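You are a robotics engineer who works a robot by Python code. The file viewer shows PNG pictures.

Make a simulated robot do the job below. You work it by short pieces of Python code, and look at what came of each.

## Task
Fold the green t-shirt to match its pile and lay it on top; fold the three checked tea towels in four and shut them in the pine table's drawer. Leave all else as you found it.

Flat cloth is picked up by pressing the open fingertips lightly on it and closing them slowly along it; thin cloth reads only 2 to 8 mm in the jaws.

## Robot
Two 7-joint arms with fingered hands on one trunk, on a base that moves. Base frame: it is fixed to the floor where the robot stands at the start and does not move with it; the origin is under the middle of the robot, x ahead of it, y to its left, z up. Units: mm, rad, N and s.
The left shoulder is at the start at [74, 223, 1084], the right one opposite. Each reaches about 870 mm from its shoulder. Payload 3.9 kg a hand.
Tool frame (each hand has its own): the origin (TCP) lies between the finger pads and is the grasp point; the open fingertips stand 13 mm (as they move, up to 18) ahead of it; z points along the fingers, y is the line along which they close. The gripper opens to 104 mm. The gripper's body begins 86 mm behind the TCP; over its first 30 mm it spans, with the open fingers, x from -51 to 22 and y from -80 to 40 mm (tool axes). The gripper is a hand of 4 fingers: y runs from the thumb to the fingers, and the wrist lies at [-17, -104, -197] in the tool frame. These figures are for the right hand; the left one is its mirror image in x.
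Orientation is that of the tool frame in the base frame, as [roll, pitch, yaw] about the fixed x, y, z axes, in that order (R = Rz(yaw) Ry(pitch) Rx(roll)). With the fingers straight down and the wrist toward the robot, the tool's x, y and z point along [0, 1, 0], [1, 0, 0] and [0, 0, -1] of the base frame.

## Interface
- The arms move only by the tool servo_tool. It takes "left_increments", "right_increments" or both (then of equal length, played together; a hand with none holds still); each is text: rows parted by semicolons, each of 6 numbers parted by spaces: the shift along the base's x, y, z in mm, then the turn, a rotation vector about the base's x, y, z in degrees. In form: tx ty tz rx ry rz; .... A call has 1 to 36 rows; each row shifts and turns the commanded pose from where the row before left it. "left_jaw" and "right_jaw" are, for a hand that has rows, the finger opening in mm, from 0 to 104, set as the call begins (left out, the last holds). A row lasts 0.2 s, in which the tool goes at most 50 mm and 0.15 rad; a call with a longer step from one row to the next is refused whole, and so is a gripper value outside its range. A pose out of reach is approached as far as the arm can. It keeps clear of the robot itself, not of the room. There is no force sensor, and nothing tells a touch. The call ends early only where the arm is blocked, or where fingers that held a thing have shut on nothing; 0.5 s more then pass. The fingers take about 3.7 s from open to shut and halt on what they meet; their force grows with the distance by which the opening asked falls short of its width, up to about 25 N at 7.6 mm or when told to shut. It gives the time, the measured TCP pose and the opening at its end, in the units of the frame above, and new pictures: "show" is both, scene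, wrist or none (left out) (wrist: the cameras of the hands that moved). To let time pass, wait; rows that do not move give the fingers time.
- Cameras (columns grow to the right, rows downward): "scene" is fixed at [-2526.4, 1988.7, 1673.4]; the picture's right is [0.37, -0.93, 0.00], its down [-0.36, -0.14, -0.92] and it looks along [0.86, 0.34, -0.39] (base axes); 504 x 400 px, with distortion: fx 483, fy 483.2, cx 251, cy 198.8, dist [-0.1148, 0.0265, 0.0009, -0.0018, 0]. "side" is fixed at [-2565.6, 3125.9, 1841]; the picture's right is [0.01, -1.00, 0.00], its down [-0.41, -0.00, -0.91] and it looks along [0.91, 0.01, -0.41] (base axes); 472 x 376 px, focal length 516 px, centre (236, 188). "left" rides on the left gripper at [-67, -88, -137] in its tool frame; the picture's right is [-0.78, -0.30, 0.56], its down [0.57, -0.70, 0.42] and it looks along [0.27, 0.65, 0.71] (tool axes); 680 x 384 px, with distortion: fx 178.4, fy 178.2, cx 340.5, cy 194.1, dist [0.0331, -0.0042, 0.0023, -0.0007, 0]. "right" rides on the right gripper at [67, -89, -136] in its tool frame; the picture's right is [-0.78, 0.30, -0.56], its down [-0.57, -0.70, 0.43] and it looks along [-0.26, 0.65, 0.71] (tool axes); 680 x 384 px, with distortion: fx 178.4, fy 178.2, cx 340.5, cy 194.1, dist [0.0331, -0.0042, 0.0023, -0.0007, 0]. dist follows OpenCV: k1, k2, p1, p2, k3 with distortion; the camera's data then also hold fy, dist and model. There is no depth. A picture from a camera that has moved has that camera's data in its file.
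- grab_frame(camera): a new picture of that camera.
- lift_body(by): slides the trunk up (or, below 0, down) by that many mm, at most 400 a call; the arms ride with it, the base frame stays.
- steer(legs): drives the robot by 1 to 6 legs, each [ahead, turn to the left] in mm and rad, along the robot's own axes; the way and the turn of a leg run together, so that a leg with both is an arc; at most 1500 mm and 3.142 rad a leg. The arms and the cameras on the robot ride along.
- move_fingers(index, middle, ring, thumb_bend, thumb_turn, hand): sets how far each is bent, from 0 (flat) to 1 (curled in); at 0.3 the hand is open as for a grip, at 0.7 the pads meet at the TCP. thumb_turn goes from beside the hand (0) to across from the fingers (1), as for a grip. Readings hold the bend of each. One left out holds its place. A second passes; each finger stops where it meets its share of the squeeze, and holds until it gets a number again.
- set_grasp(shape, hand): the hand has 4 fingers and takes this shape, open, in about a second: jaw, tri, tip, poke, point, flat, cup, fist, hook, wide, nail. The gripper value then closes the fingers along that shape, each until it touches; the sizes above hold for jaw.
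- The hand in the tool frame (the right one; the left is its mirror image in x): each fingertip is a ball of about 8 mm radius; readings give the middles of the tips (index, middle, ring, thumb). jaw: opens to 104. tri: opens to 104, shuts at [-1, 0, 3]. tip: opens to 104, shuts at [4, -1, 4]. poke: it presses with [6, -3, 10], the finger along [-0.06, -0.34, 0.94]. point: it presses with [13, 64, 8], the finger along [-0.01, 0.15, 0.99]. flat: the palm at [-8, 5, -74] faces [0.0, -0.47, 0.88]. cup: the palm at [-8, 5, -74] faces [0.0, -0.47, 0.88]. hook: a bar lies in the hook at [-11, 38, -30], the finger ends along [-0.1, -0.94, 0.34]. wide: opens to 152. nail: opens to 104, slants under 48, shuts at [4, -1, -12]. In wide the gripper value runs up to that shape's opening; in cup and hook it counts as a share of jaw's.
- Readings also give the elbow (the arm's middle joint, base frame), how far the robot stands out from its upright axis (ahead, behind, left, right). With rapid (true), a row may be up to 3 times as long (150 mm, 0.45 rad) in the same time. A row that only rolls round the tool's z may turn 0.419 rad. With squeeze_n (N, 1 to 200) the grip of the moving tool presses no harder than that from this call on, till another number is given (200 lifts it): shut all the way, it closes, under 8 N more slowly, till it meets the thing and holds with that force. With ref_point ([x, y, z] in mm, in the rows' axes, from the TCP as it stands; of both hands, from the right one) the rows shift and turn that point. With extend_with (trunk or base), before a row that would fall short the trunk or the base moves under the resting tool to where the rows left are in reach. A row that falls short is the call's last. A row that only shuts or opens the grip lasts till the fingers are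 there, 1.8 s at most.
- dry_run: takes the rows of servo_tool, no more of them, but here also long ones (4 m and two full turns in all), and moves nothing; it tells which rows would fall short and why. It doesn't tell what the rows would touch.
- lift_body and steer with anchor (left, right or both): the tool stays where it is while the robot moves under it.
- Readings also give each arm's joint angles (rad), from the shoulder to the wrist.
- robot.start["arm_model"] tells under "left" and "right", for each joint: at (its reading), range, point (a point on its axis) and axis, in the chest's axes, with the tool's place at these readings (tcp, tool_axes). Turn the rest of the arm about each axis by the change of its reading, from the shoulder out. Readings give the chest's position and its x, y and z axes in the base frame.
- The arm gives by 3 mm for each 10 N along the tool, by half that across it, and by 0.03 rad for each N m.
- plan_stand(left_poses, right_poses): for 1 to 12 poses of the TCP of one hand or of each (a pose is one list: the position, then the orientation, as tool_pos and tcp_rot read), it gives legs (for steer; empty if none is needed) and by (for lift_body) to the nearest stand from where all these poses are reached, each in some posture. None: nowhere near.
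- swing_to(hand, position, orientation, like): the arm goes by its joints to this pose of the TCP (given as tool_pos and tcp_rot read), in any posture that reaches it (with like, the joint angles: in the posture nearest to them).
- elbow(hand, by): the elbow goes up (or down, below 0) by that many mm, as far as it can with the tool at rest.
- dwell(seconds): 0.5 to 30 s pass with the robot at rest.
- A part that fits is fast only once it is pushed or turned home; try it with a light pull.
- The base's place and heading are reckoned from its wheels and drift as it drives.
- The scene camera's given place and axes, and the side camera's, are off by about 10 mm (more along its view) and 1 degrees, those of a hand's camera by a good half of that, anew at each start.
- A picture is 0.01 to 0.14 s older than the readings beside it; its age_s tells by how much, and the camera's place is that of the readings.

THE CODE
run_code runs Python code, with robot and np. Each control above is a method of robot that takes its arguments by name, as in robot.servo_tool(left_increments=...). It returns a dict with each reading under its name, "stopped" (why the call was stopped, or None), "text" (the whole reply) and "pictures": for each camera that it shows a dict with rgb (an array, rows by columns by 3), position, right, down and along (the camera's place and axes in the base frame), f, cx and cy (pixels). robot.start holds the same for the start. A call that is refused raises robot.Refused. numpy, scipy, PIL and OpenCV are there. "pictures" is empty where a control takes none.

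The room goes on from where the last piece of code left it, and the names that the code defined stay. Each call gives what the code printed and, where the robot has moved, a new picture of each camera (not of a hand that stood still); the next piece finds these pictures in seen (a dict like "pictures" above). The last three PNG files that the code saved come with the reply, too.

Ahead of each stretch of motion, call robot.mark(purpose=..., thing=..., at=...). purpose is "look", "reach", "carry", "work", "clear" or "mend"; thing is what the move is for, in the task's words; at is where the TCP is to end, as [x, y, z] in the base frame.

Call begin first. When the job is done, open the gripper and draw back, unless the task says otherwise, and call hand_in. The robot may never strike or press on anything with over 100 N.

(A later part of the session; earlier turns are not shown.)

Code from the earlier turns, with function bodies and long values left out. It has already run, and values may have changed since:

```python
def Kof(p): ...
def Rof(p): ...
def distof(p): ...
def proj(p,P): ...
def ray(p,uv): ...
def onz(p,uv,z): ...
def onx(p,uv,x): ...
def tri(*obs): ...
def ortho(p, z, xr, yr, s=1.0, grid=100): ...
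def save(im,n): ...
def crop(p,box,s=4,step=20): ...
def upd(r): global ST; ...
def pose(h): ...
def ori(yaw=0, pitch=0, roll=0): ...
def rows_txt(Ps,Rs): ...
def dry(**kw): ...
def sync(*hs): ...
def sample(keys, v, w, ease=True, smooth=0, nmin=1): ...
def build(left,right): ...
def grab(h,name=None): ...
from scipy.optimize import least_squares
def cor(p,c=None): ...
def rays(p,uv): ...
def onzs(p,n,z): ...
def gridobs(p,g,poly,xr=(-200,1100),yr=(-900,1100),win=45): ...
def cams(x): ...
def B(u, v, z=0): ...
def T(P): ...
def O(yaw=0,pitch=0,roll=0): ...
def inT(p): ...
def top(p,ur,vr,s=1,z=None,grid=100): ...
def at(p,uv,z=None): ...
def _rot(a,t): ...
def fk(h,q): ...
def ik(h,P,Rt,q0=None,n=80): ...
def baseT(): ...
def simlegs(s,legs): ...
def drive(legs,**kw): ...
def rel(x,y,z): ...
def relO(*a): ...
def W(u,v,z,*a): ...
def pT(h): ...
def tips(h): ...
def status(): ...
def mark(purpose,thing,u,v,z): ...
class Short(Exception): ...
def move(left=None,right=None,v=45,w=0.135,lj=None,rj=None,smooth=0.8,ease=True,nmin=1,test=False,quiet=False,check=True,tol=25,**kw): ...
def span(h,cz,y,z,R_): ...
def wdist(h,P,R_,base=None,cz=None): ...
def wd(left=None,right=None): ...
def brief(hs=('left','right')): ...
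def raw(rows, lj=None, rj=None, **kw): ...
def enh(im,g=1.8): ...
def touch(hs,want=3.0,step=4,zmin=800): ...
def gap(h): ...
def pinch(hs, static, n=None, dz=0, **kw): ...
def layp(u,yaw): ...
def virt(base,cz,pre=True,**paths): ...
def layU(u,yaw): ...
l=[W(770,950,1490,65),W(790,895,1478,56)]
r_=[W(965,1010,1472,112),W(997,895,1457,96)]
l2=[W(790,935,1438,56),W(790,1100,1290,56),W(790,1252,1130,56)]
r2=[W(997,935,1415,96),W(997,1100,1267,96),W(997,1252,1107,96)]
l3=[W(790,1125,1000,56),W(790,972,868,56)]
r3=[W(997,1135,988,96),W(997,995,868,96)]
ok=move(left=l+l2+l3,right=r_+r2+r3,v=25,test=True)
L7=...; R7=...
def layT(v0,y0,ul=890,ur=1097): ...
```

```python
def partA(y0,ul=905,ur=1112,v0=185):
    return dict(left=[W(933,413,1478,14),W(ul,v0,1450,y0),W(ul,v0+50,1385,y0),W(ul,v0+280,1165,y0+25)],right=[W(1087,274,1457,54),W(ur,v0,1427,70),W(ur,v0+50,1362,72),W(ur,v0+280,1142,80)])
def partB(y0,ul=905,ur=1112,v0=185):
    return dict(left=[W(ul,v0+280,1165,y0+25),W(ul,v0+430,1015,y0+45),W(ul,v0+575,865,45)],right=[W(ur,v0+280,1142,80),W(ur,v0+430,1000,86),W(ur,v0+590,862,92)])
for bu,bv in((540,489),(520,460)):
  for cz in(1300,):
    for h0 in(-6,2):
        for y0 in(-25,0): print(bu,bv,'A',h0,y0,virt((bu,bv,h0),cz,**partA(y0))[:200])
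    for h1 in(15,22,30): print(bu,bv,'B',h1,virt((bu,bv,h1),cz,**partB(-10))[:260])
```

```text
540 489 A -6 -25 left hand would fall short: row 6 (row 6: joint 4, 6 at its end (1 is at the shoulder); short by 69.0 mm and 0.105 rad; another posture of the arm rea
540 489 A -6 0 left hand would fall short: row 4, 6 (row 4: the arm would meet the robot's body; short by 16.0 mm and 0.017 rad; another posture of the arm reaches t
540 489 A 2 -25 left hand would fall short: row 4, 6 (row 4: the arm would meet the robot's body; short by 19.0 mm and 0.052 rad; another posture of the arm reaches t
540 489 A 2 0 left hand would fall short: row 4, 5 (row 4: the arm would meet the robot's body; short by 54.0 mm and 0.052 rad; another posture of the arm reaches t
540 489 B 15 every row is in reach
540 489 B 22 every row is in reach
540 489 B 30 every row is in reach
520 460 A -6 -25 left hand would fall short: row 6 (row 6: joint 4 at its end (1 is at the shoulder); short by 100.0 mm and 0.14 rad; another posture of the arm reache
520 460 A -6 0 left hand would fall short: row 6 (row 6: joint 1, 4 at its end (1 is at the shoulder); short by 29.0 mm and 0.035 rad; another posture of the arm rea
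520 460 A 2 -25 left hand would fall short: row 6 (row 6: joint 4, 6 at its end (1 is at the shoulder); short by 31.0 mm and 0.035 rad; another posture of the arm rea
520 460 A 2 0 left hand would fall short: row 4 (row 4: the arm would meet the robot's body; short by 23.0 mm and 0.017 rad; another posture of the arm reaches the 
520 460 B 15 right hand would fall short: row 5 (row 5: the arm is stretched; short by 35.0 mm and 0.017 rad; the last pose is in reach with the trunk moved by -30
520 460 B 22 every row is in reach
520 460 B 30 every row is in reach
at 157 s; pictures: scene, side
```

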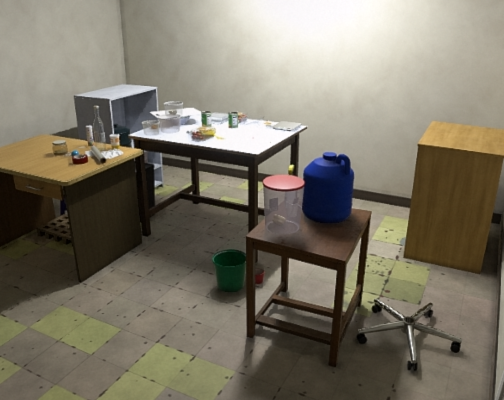

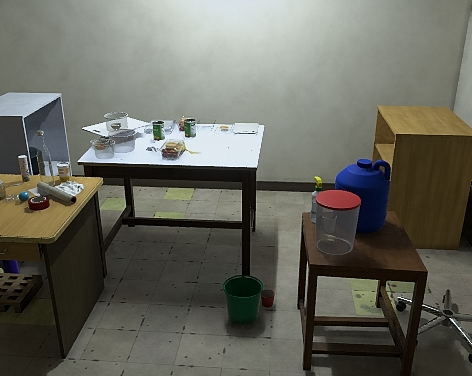

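```python
import itertools,time
def layline(ul,s0,s1,yl,v0=185,n=5):
    lp=[];rp=[]
    for s in np.linspace(s0,s1,n):
        lp.append(W(ul,v0+s,max(865,1445-s*1.0),np.interp(s,[0,300,580],yl))); rp.append(W(ul+207,v0+s,max(860,1422-s*.97),np.interp(s,[0,580],[70,92])))
    return dict(left=lp,right=rp)
t0=time.time(); good=[]
for bu,bv,h0,cz,ul in itertools.product((440,480,520),(420,470),(0,8),(1300,1400),(880,920)):
    base=np.array([bu,bv,np.radians(h0)])
    P=layline(ul,0,330,[-15,10,45]); d=[wdist(h,a,b_,base,cz) for h in P for a,b_ in P[h]]
    if min(d)<335 or max(d)>620: continue
    if virt((bu,bv,h0),cz,**P)!='every row is in reach': continue
    for h1 in(20,28,36):
        Q=layline(ul,330,590,[-15,10,45],n=4); base[2]=np.radians(h1); d2=[wdist(h,a,b_,base,cz) for h in Q for a,b_ in Q[h]]
        if min(d2)<335 or max(d2)>630: continue
        if virt((bu,bv,h1),cz,**Q)=='every row is in reach': print(bu,bv,h0,h1,cz,ul,int(min(d+d2)),int(max(d+d2)))
print(time.time()-t0)
```

```text
2.192570924758911
at 157 s; pictures: scene, side
```

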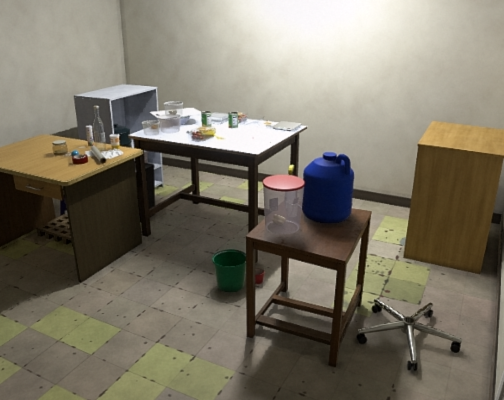

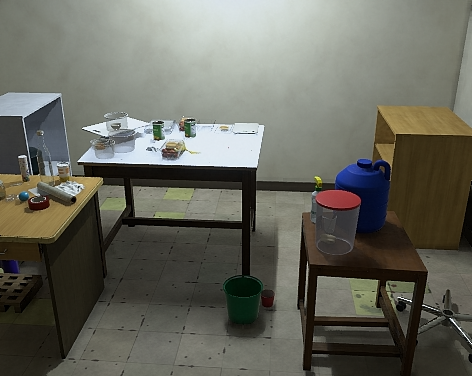

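```python
for bu,bv,h0,cz,ul in itertools.product((480,520,550),(420,470),(0,8),(1330,1420),(900,)):
    base=np.array([bu,bv,np.radians(h0)])
    P=layline(ul,0,300,[-15,10,45]); d={h:[int(wdist(h,a,b_,base,cz)) for a,b_ in P[h]] for h in P}
    a=virt((bu,bv,h0),cz,**P)
    s=''
    for h1 in(18,28):
        Q=layline(ul,300,590,[-15,10,45],n=4); t=virt((bu,bv,h1),cz,**Q); s+=' | %d '%h1+('OK' if t.startswith('every') else t[0]+t[t.find('row'):][:50])
    print(bu,bv,h0,cz,min(d['left']),max(d['right']),'OK' if a.startswith('every') else a[0]+a[a.find('row'):][:60],s)
```

```text
480 420 0 1330 290 619 lrow 7 (row 7: joint 4, 6 at its end (1 is at the shoulder);   | 18 rrow 6 (row 6: the arm is stretched; short by 104.0 | 28 rrow 6 (row 6: the arm is stretched; short by 50.0 
480 420 0 1420 300 592 OK  | 18 rrow 5, 6 (row 5: the arm is stretched; short by 27 | 28 rrow 6 (row 6: the arm is stretched; short by 103.0
480 420 8 1330 321 595 OK  | 18 rrow 6 (row 6: the arm is stretched; short by 104.0 | 28 rrow 6 (row 6: the arm is stretched; short by 50.0 
480 420 8 1420 330 560 OK  | 18 rrow 5, 6 (row 5: the arm is stretched; short by 27 | 28 rrow 6 (row 6: the arm is stretched; short by 103.0
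480 470 0 1330 320 630 lrow 3 (row 3: the arm would meet the robot's body; short by   | 18 rrow 6 (row 6: the arm is stretched; short by 64.0  | 28 rrow 6 (row 6: the arm is stretched; short by 11.0 
480 470 0 1420 329 594 OK  | 18 rrow 6 (row 6: the arm is stretched; short by 120.0 | 28 rrow 6 (row 6: the arm is stretched; short by 70.0 
480 470 8 1330 350 608 lrow 3, 4 (row 3: the arm would meet the robot's body; short   | 18 rrow 6 (row 6: the arm is stretched; short by 64.0  | 28 rrow 6 (row 6: the arm is stretched; short by 11.0 
480 470 8 1420 358 571 lrow 3 (row 3: the arm would meet the robot's body; short by   | 18 rrow 6 (row 6: the arm is stretched; short by 120.0 | 28 rrow 6 (row 6: the arm is stretched; short by 70.0 
520 420 0 1330 258 585 lrow 6, 7 (row 6: joint 4, 6 at its end (1 is at the shoulder  | 18 rrow 6 (row 6: the arm is stretched; short by 63.0  | 28 rrow 6 (row 6: the arm is stretched; short by 12.0 
520 420 0 1420 269 555 lrow 6, 7 (row 6: joint 4, 6 at its end (1 is at the shoulder  | 18 rrow 6 (row 6: the arm is stretched; short by 113.0 | 28 rrow 6 (row 6: the arm is stretched; short by 67.0 
520 420 8 1330 288 562 lrow 7 (row 7: joint 4, 6 at its end (1 is at the shoulder);   | 18 rrow 6 (row 6: the arm is stretched; short by 63.0  | 28 rrow 6 (row 6: the arm is stretched; short by 12.0 
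520 420 8 1420 298 523 OK  | 18 rrow 6 (row 6: the arm is stretched; short by 113.0 | 28 rrow 6 (row 6: the arm is stretched; short by 67.0 
520 470 0 1330 291 596 lrow 7 (row 7: joint 4, 6 at its end (1 is at the shoulder);   | 18 rrow 6 (row 6: the arm is stretched; short by 23.0  | 28 OK
520 470 0 1420 301 558 OK  | 18 rrow 6 (row 6: the arm is stretched; short by 79.0  | 28 rrow 6 (row 6: the arm is stretched; short by 32.0 
520 470 8 1330 319 575 lrow 3, 7 (row 3: the arm would meet the robot's body; short   | 18 rrow 6 (row 6: the arm is stretched; short by 23.0  | 28 OK
520 470 8 1420 328 536 lrow 3 (row 3: the arm would meet the robot's body; short by   | 18 rrow 6 (row 6: the arm is stretched; short by 79.0  | 28 rrow 6 (row 6: the arm is stretched; short by 32.0 
550 420 0 1330 235 559 lrow 6, 7 (row 6: joint 4, 6 at its end (1 is at the shoulder  | 18 lrow 3, 4 (row 3: joint 4, 6 at its end (1 is at th | 28 OK
550 420 0 1420 247 527 lrow 6, 7 (row 6: joint 4, 6 at its end (1 is at the shoulder  | 18 rrow 6 (row 6: the arm is stretched; short by 86.0  | 28 rrow 6 (row 6: the arm is stretched; short by 43.0 
550 420 8 1330 264 537 lrow 6, 7 (row 6: joint 4, 6 at its end (1 is at the shoulder  | 18 lrow 3, 4 (row 3: joint 4, 6 at its end (1 is at th | 28 OK
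550 420 8 1420 275 495 lrow 7 (row 7: joint 4, 6 at its end (1 is at the shoulder);   | 18 rrow 6 (row 6: the arm is stretched; short by 86.0  | 28 rrow 6 (row 6: the arm is stretched; short by 43.0 
550 470 0 1330 271 572 lrow 7 (row 7: joint 4, 6 at its end (1 is at the shoulder);   | 18 OK | 28 OK
550 470 0 1420 282 532 lrow 7 (row 7: joint 4, 6 at its end (1 is at the shoulder);   | 18 rrow 6 (row 6: the arm is stretched; short by 51.0  | 28 rrow 6 (row 6: the arm is stretched; short by 9.0 m
550 470 8 1330 298 551 lrow 3, 7 (row 3: the arm would meet the robot's body; short   | 18 OK | 28 OK
550 470 8 1420 308 510 lrow 3 (row 3: the arm would meet the robot's body; short by   | 18 rrow 6 (row 6: the arm is stretched; short by 51.0  | 28 rrow 6 (row 6: the arm is stretched; short by 9.0 m
at 157 s; pictures: scene, side
```

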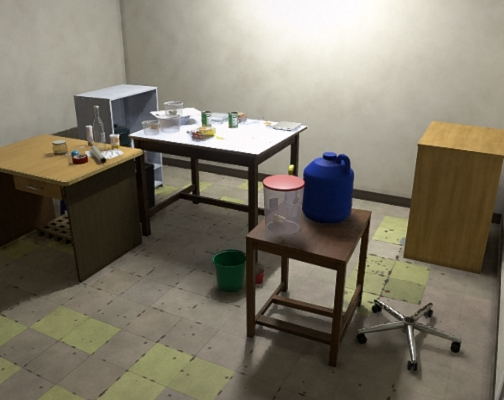

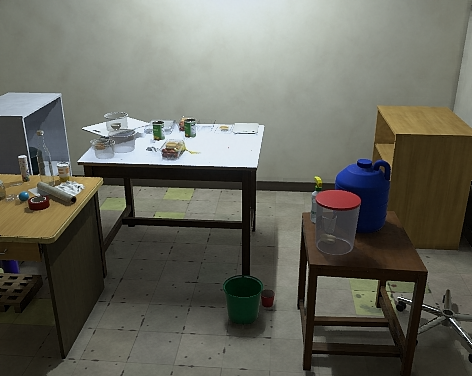

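```python
mark('mend','green t-shirt',790,900,1485)
move(left=[W(790,1100,1290,56),W(790,935,1445,56),W(790,900,1485,56)],right=[W(997,1100,1267,96),W(997,935,1422,96),W(997,900,1462,96)],v=28,quiet=True); print(gap('left'),gap('right'))
s0=baseT()
so=least_squares(lambda z:(simlegs(s0,[(-z[0],0),(0,np.radians(4)-s0[2]),(z[1],0)])[:2]-[480,440]),[300,300]); d1,d2=so.x; print(d1,d2)
mark('mend','green t-shirt',850,310,1485)
drive([(-d1,0),(0,np.radians(4)-s0[2]),(d2,0)]); status(); print(gap('left'),gap('right'))
L7=grab('left'); R7=grab('right')
save(enh(np.vstack([top(L7,(550,1400),(-200,1400),.7,grid=100),top(R7,(550,1400),(-200,1400),.7,grid=100)]),1.3),'a.png')
```

```text
(10.2, 16.3) (13.2, 11.8)
336.258468955721 220.26528473802082
steer None baseT [475.2 431.3] 3.225819910819722 out [540.0, 240.0, 290.0, 560.0]
L T [ 842.9  309.2 1486.5] err [0. 0. 0.] rerr 0.0 w 0.0 elb [ 711.  670. 1677.] q [2.48, 0.68, -1.32, 1.94, 1.9, -1.57, 1.84]
   tips [[-7.3, -0.1, 3.0], [11.2, 6.9, 3.4], [28.3, -0.7, 1.0], [3.8, -9.8, 2.3]]
R T [ 974.6  148.8 1463.7] err [0. 0. 0.] rerr 0.0 w 0.0 elb [ 606.  -50. 1524.] q [1.58, 1.92, -1.0, 1.98, 2.23, -1.32, -0.16]
   tips [[7.1, 3.3, 4.1], [-11.6, 3.3, 5.0], [-28.8, 0.6, 0.2], [-1.1, -9.0, 3.1]]
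t 167.9 baseT [475.2 431.3] 3.2 chest z 1403.1
(9.7, 16.7) (12.3, 12.3)
at 168 s; pictures: scene, right, left, side, a.png
```

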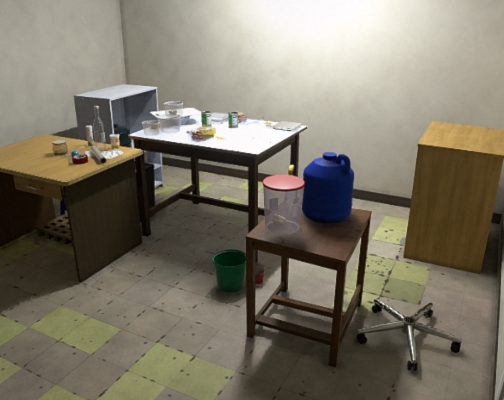

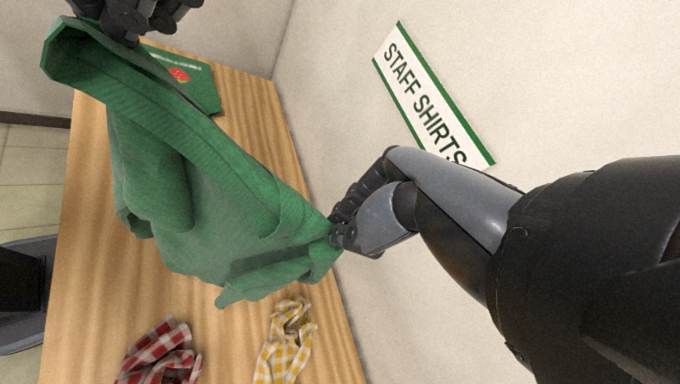

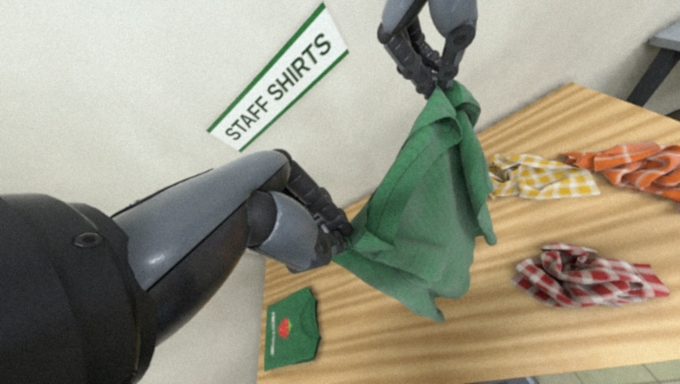

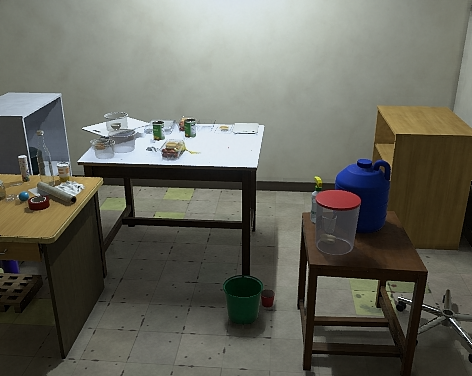

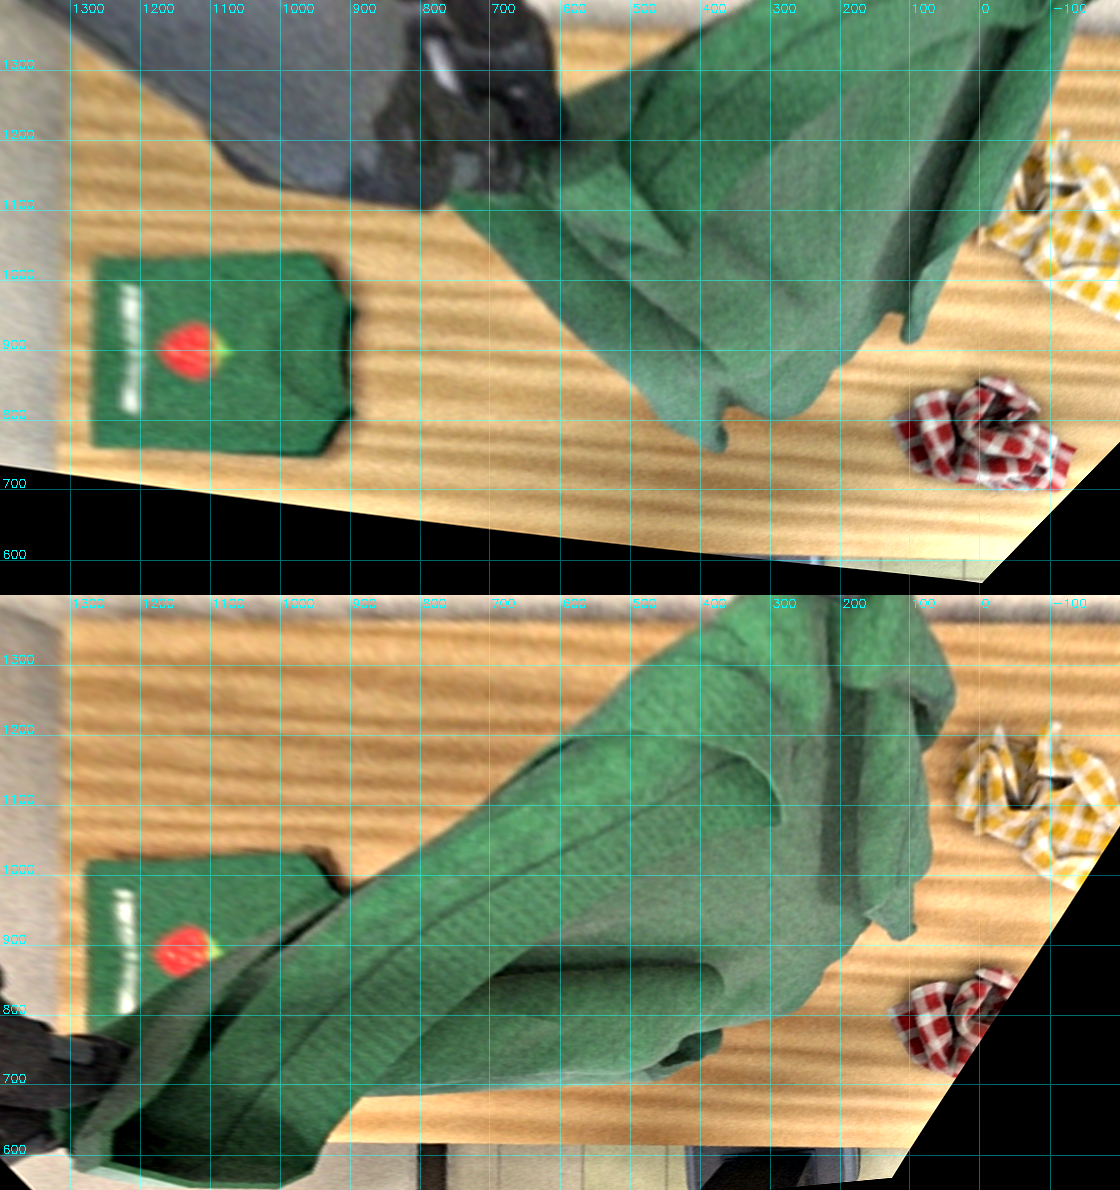

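```python
lA=[W(900,200,1440,-12),W(900,245,1382,-10),W(900,485,1148,12)]; rA=[W(1107,200,1417,70),W(1107,245,1360,72),W(1107,485,1125,81)]
mark('mend','green t-shirt',900,485,1148)
move(left=lA,right=rA,v=25,w=.1); print(gap('left'),gap('right'))
L7=grab('left'); R7=grab('right')
s0=baseT(); print(simlegs(s0,[(85,np.radians(26)-s0[2])]))
print(virt((557,453,26),1320,left=[W(900,485,1148,12),W(900,640,1000,30),W(900,770,860,48)],right=[W(1107,485,1125,81),W(1107,645,985,86),W(1107,785,855,93)]))
```

```text
L T [ 896.5  485.7 1148.6] err [-3.5  0.7  0.6] rerr 0.3 w 0.0 elb [ 791.  760. 1557.] q [1.99, 0.84, -2.11, 2.49, 0.84, -1.23, 2.39]
   tips [[-7.3, -0.1, 3.0], [11.0, 8.4, 4.0], [28.3, -0.7, 1.0], [4.1, -7.1, 2.0]]
R T [1102.4  485.  1126.1] err [-4.6  0.   1.1] rerr 0.4 w 0.0 elb [ 856.  135. 1393.] q [1.35, 0.71, -1.35, 1.43, 1.81, -0.83, -0.51]
   tips [[7.1, 3.3, 4.1], [-11.6, 3.3, 5.0], [-28.8, 0.6, 0.2], [-1.1, -9.0, 3.1]]
t 173.9 baseT [475.1 431.3] 3.2 chest z 1403.0
(7.0, 15.5) (12.3, 12.3)
[556.8 452.6   0.5]
every row is in reach
at 174 s; pictures: scene, right, left, side
```

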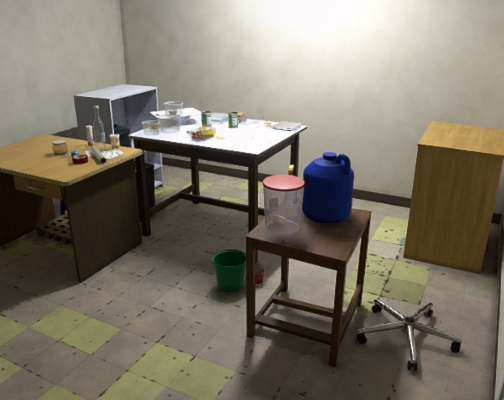

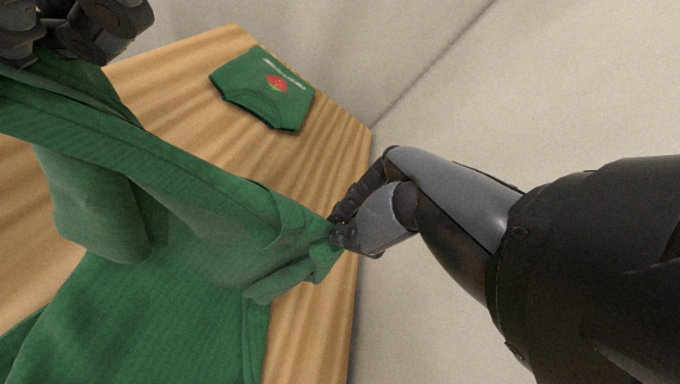

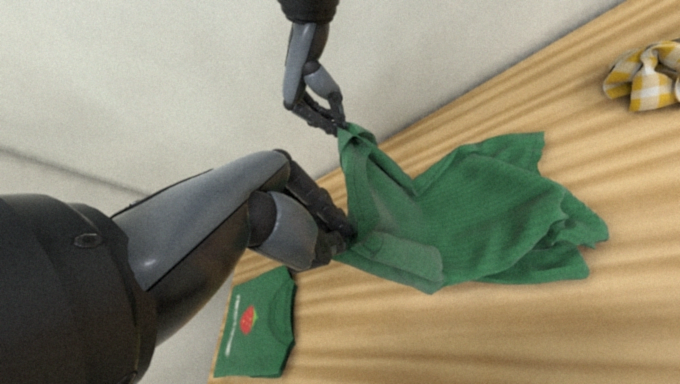

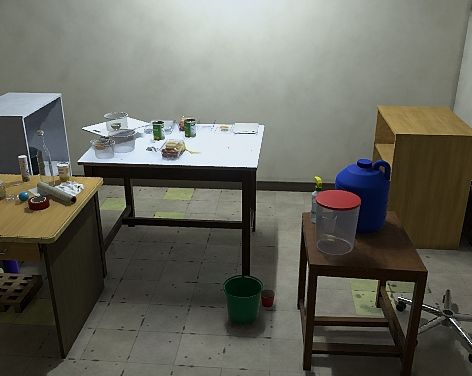

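```python
mark('mend','green t-shirt',900,775,860)
drive([(85,np.radians(26)-baseT()[2])],anchor='both')
upd(robot.lift_body(by=-85,anchor='both')); sync(); status(); print(gap('left'),gap('right'))
move(left=[W(900,645,1000,30),W(900,780,852,48)],right=[W(1107,650,985,86),W(1107,795,850,93)],v=25); print(gap('left'),gap('right'))
L7=grab('left'); R7=grab('right')
```

```text
steer None baseT [558.4 453.6] 26.545202172644228 out [560.0, 240.0, 280.0, 570.0]
L T [ 898.3  486.5 1149.6] err [0. 0. 0.] rerr 0.0 w 0.0 elb [ 760.  792. 1507.] q [2.14, 0.56, -1.64, 2.46, 1.18, -1.29, 2.22]
   tips [[-7.3, -0.1, 3.0], [11.3, 7.5, 4.6], [28.3, -0.7, 1.0], [4.1, -7.1, 2.0]]
R T [1103.5  486.6 1126.3] err [0. 0. 0.] rerr 0.0 w 0.0 elb [ 924.   87. 1399.] q [1.26, 1.7, -1.3, 2.26, 1.83, -0.71, -0.19]
   tips [[7.1, 3.3, 4.1], [-11.6, 3.3, 5.0], [-28.8, 0.6, 0.2], [-1.1, -9.0, 3.1]]
t 180.1 baseT [558.4 453.6] 26.5 chest z 1317.1
(7.0, 14.6) (12.3, 12.3)
L T [899.6 779.5 851.5] err [-0.4 -0.5 -0.5] rerr 0.4 w 0.0 elb [ 667.  944. 1263.] q [1.16, 0.91, -2.06, 2.06, 0.25, -1.27, 2.39]
   tips [[-5.8, -1.5, 1.6], [11.7, 8.5, 4.2], [28.3, -0.7, 1.0], [5.7, -8.0, 2.2]]
R T [1107.6  795.5  848.9] err [ 0.6  0.5 -1.1] rerr 0.2 w 0.0 elb [ 965.  420. 1200.] q [1.12, 0.24, -1.4, 0.84, 1.64, -0.59, -0.55]
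   tips [[7.1, 3.3, 4.1], [-11.6, 3.3, 5.0], [-28.8, 0.6, 0.2], [-1.1, -9.0, 3.1]]
t 184.9 baseT [558.4 453.6] 26.5 chest z 1318.1
(6.5, 16.5) (12.3, 12.3)
at 185 s; pictures: scene, right, left, side
```

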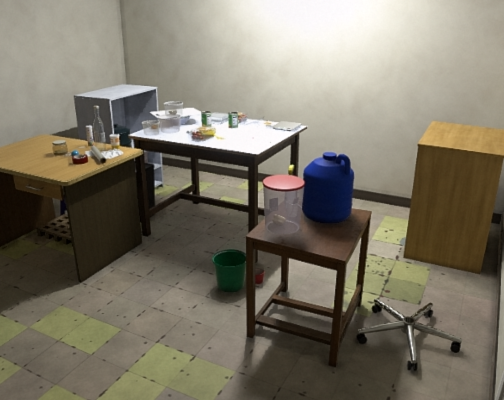

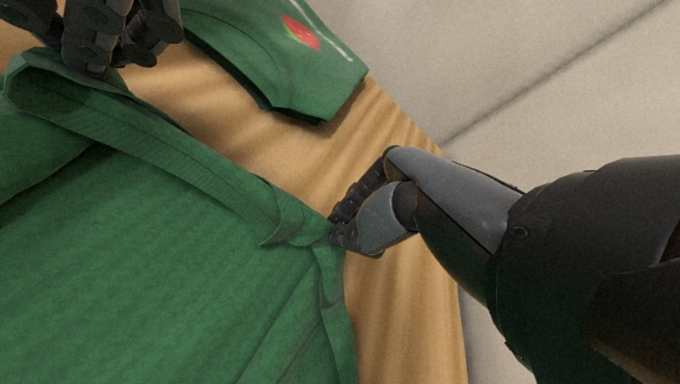

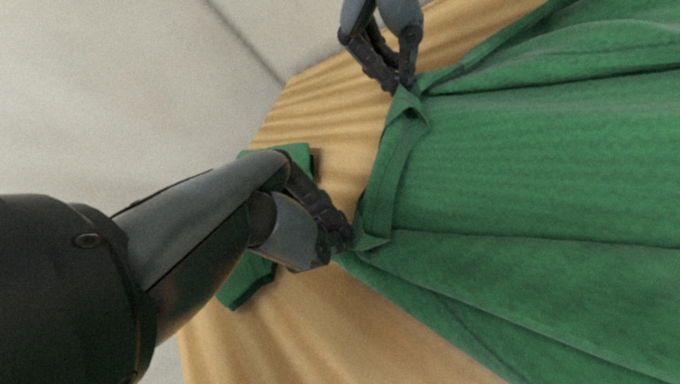

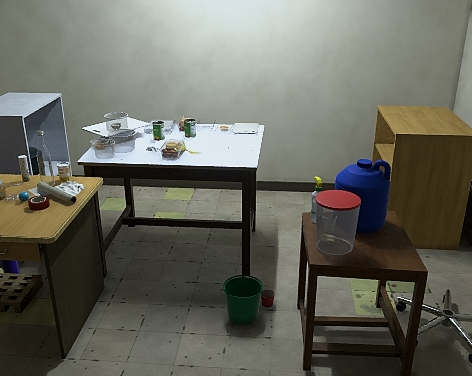

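```python
mark('mend','green t-shirt',1000,640,1080)
move(left=W(900,788,832),right=W(1107,800,834),v=10,quiet=True)
rs=[(0,0,0)]*2+[(0,3,0)]*4
raw({'left':rs,'right':rs},lj=44,rj=44)
l=[W(900,850,838,48),W(905,835,920,40),W(1010,680,1080,-15)]; r_=[W(1100,825,842,93,14),W(1100,780,920,90,5),W(1080,330,1080,45)]
if move(left=l,right=r_,v=[18,40,45],smooth=.4,test=True):
    move(left=l,right=r_,v=[18,40,45],smooth=.4)
    L7=grab('left'); R7=grab('right')
    save(enh(np.vstack([top(L7,(720,1300),(80,950),1.4,z=810,grid=50),top(R7,(720,1300),(80,950),1.4,z=810,grid=50)]),1.5),'a.png')
```

```text
18 rows: every row is in reach
L T [1008.8  679.2 1079.6] err [-1.2 -0.8 -0.4] rerr 0.1 w 43.2 elb [ 680.  922. 1448.] q [1.87, 1.04, -2.07, 2.22, 0.8, -0.54, 1.33]
   tips [[-8.6, 30.2, 4.2], [11.0, 29.8, 3.7], [32.0, 29.7, 0.8], [-0.7, -31.8, 3.1]]
R T [1079.6  330.  1079.2] err [-0.4 -0.  -0.8] rerr 0.3 w 43.2 elb [ 807.   78. 1503.] q [0.34, 2.35, -1.0, 2.5, 0.68, -0.08, 1.12]
   tips [[8.8, 30.3, 4.3], [-11.0, 28.9, 4.4], [-32.5, 30.3, 0.2], [0.7, -30.9, 3.2]]
t 193.9 baseT [558.4 453.6] 26.5 chest z 1317.7
at 194 s; pictures: scene, right, left, side, a.png
```

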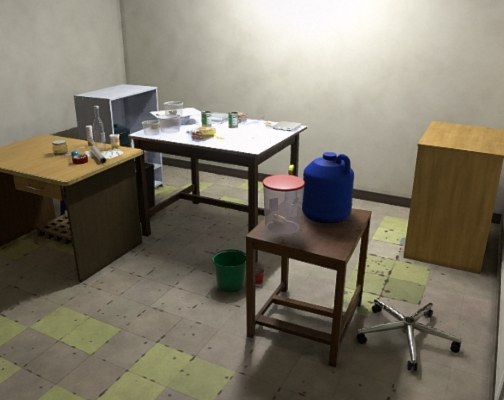

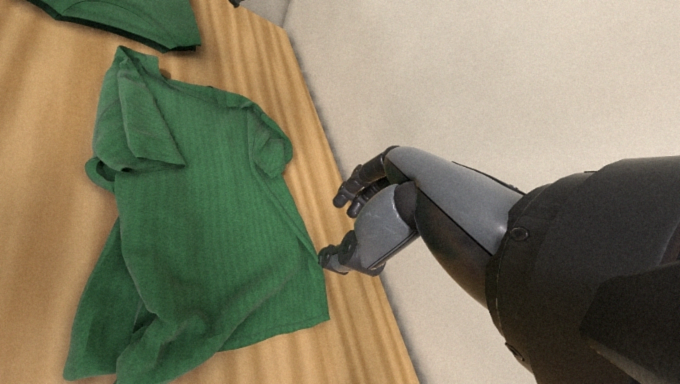

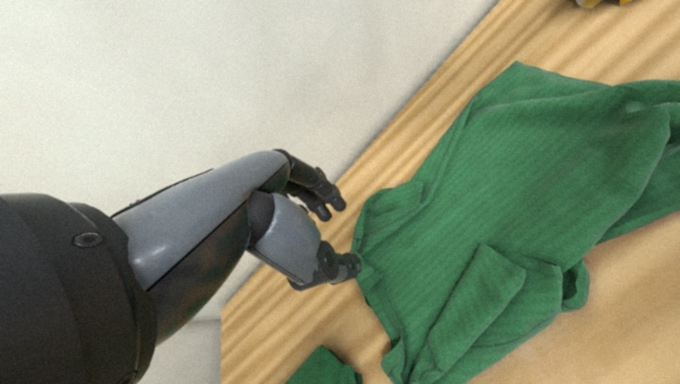

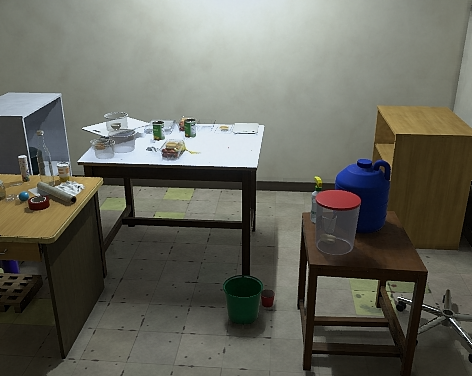

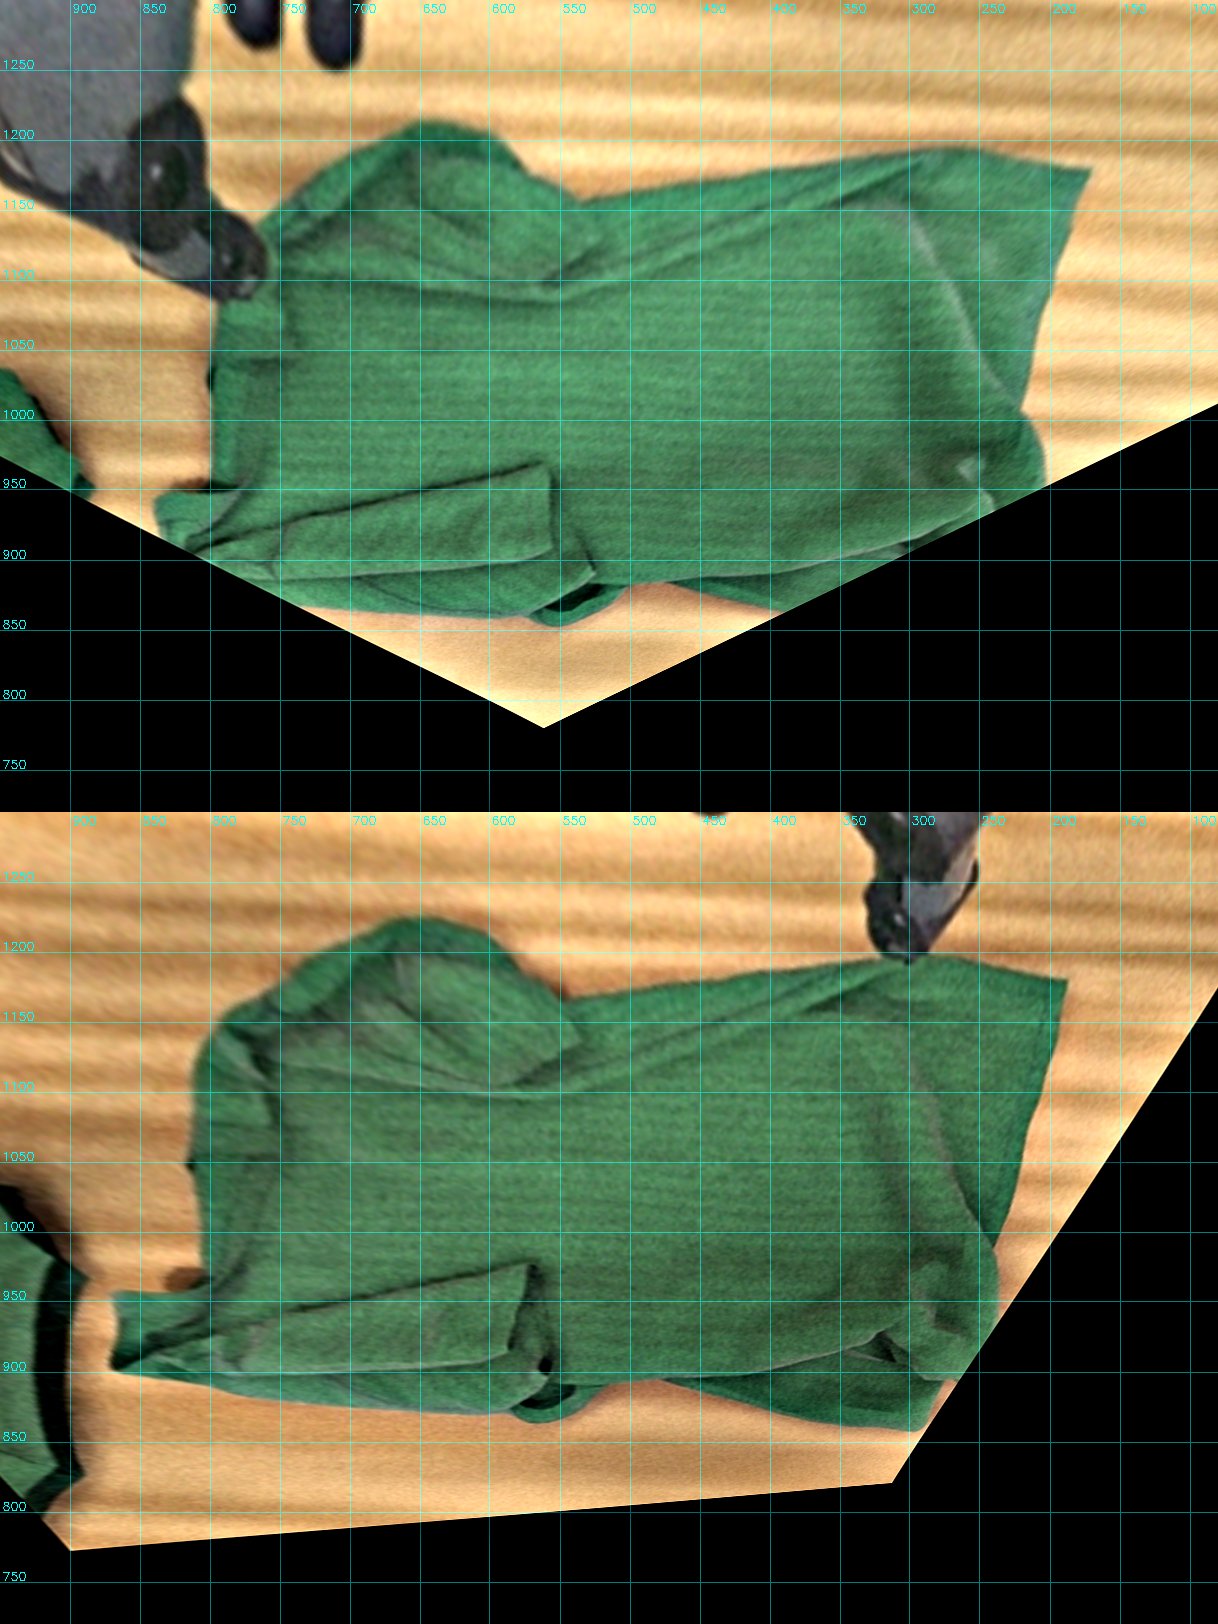

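```python
mark('mend','green t-shirt',900,560,960)
drive([(-295,-baseT()[2])])
move(left=W(900,600,985,-10),right=W(790,215,960,0))
L7=grab('left'); R7=grab('right')
save(enh(np.vstack([top(L7,(740,1240),(120,920),1.7,z=812,grid=50),top(R7,(740,1240),(120,920),1.7,z=812,grid=50)]),1.6),'a.png')
```

```text
steer None baseT [275.8 389.2] -1.0140677731483703 out [580.0, 240.0, 440.0, 520.0]
L T [900.  600.  985.4] err [0.  0.  0.4] rerr 0.2 w 43.2 elb [ 571.  811. 1381.] q [1.55, 1.22, -2.11, 1.86, 0.61, -0.48, 1.53]
   tips [[-8.6, 30.2, 4.2], [11.0, 29.8, 3.7], [32.0, 29.7, 0.8], [-0.7, -31.8, 3.1]]
R T [790.1 215.6 960.4] err [0.1 0.6 0.4] rerr 0.3 w 43.2 elb [ 472.  -73. 1204.] q [0.53, 1.11, -1.07, 2.17, 0.33, -1.14, 1.32]
   tips [[8.8, 30.3, 4.3], [-11.0, 28.9, 4.4], [-32.5, 30.3, 0.2], [0.7, -30.9, 3.2]]
t 198.7 baseT [275.8 389.2] -1.0 chest z 1317.8
at 199 s; pictures: scene, right, left, side, a.png
```

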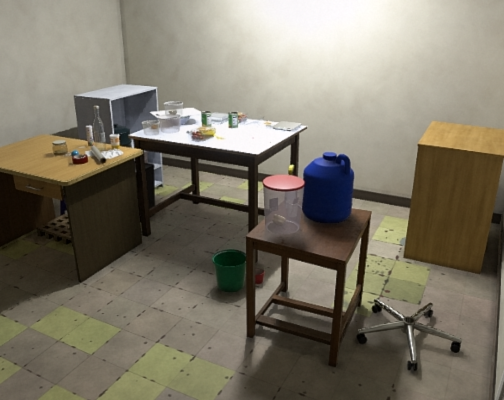

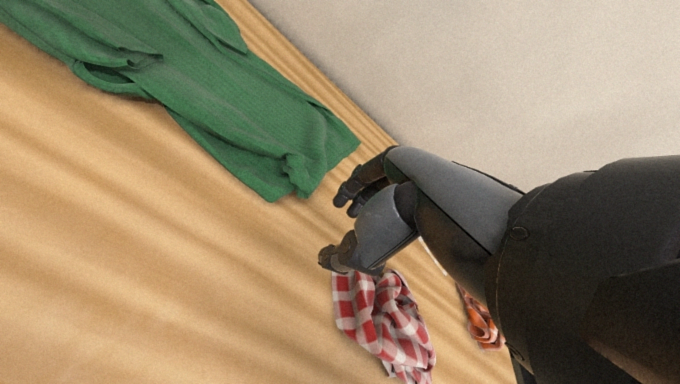

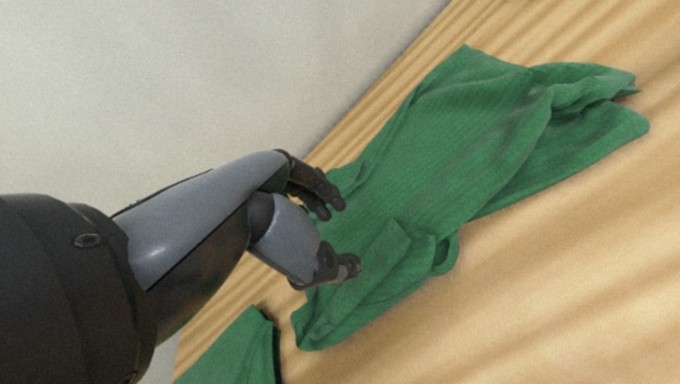

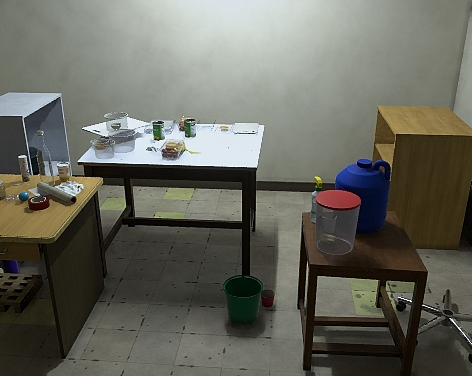

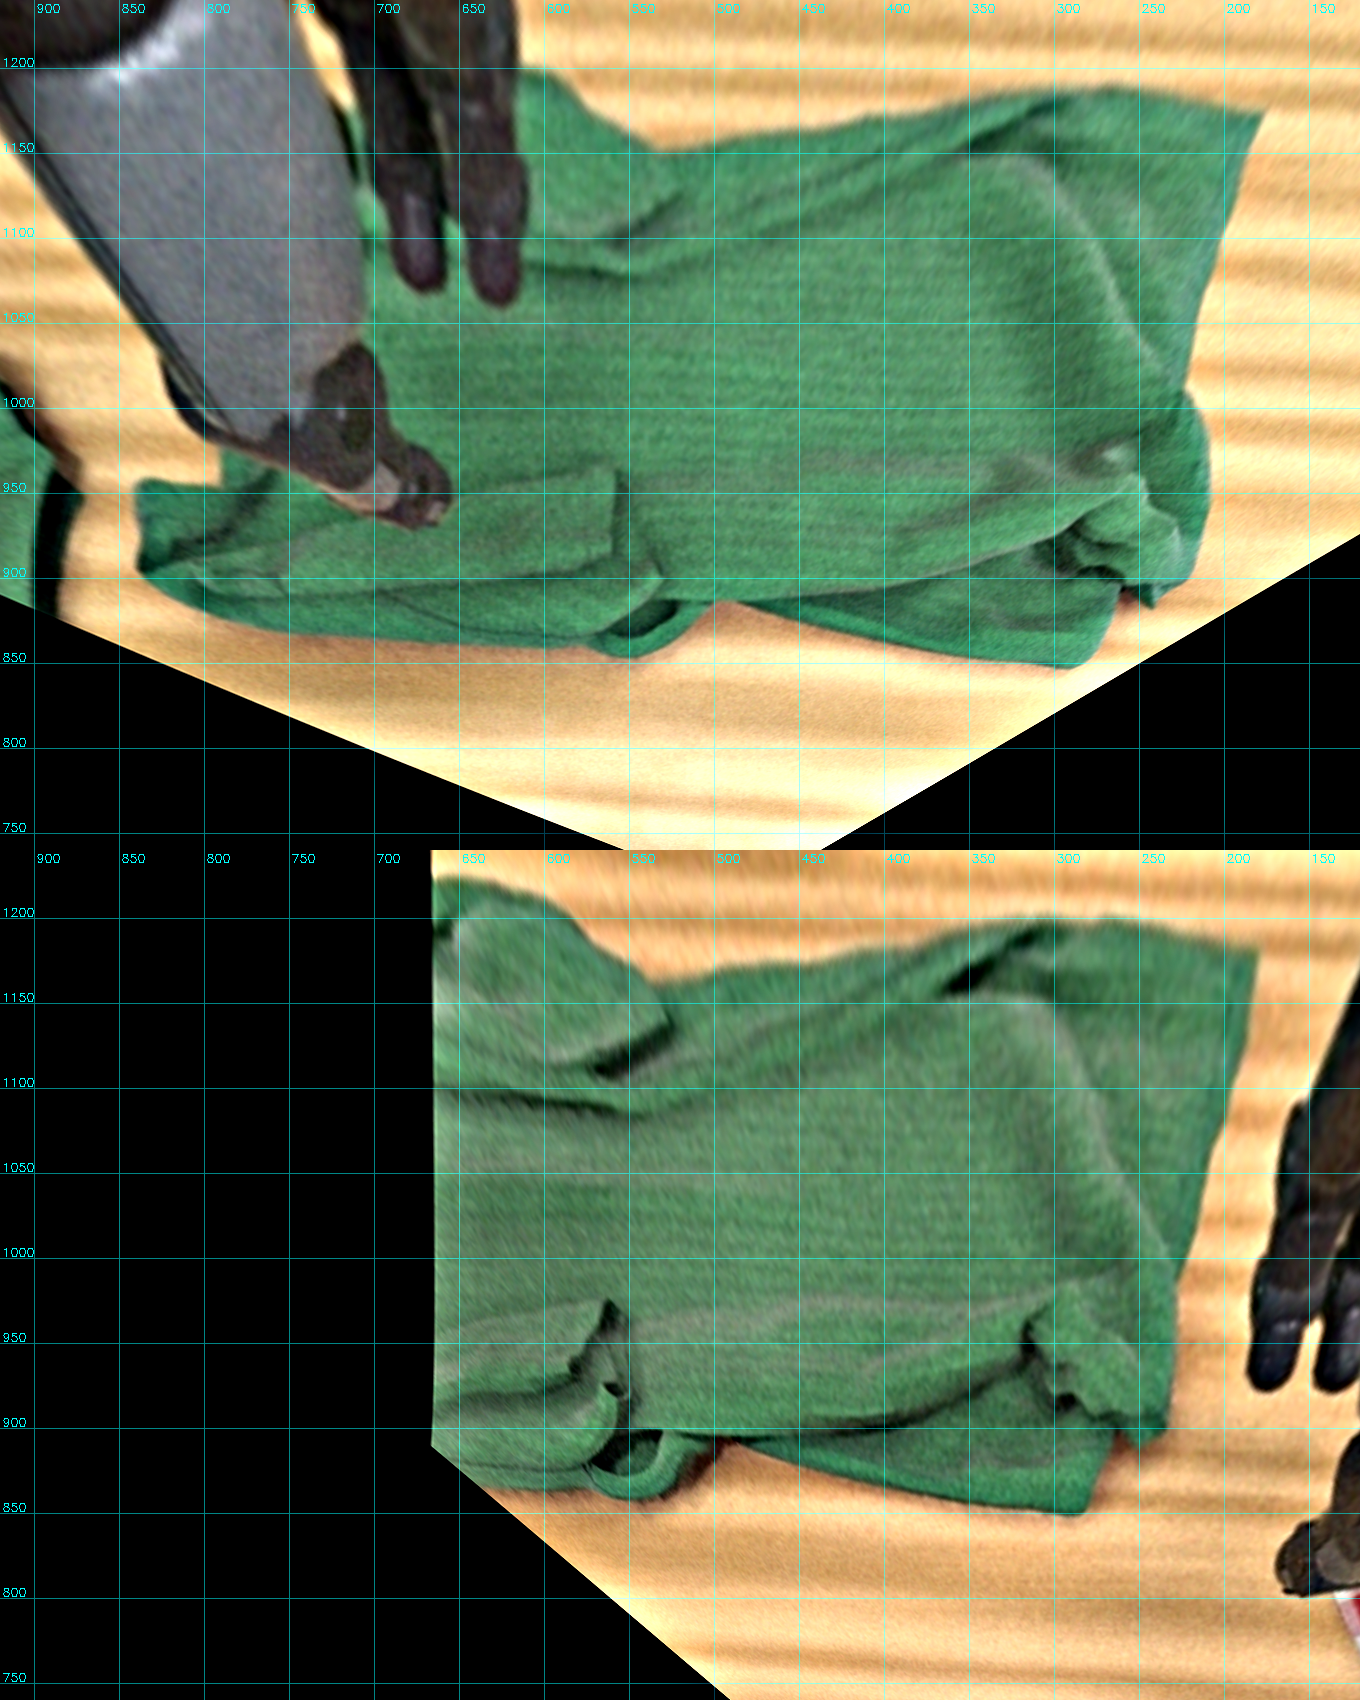

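```python
save(enh(crop(L7,(490,30,670,200),7),1.7),'a.png'); save(enh(crop(R7,(190,90,370,220),7),1.7),'b.png'); save(enh(np.hstack([crop(L7,(280,190,480,360),4),crop(R7,(0,0,200,170),4)]),1.7),'c.png')
```

```text
at 199 s; pictures: a.png, b.png, c.png
```

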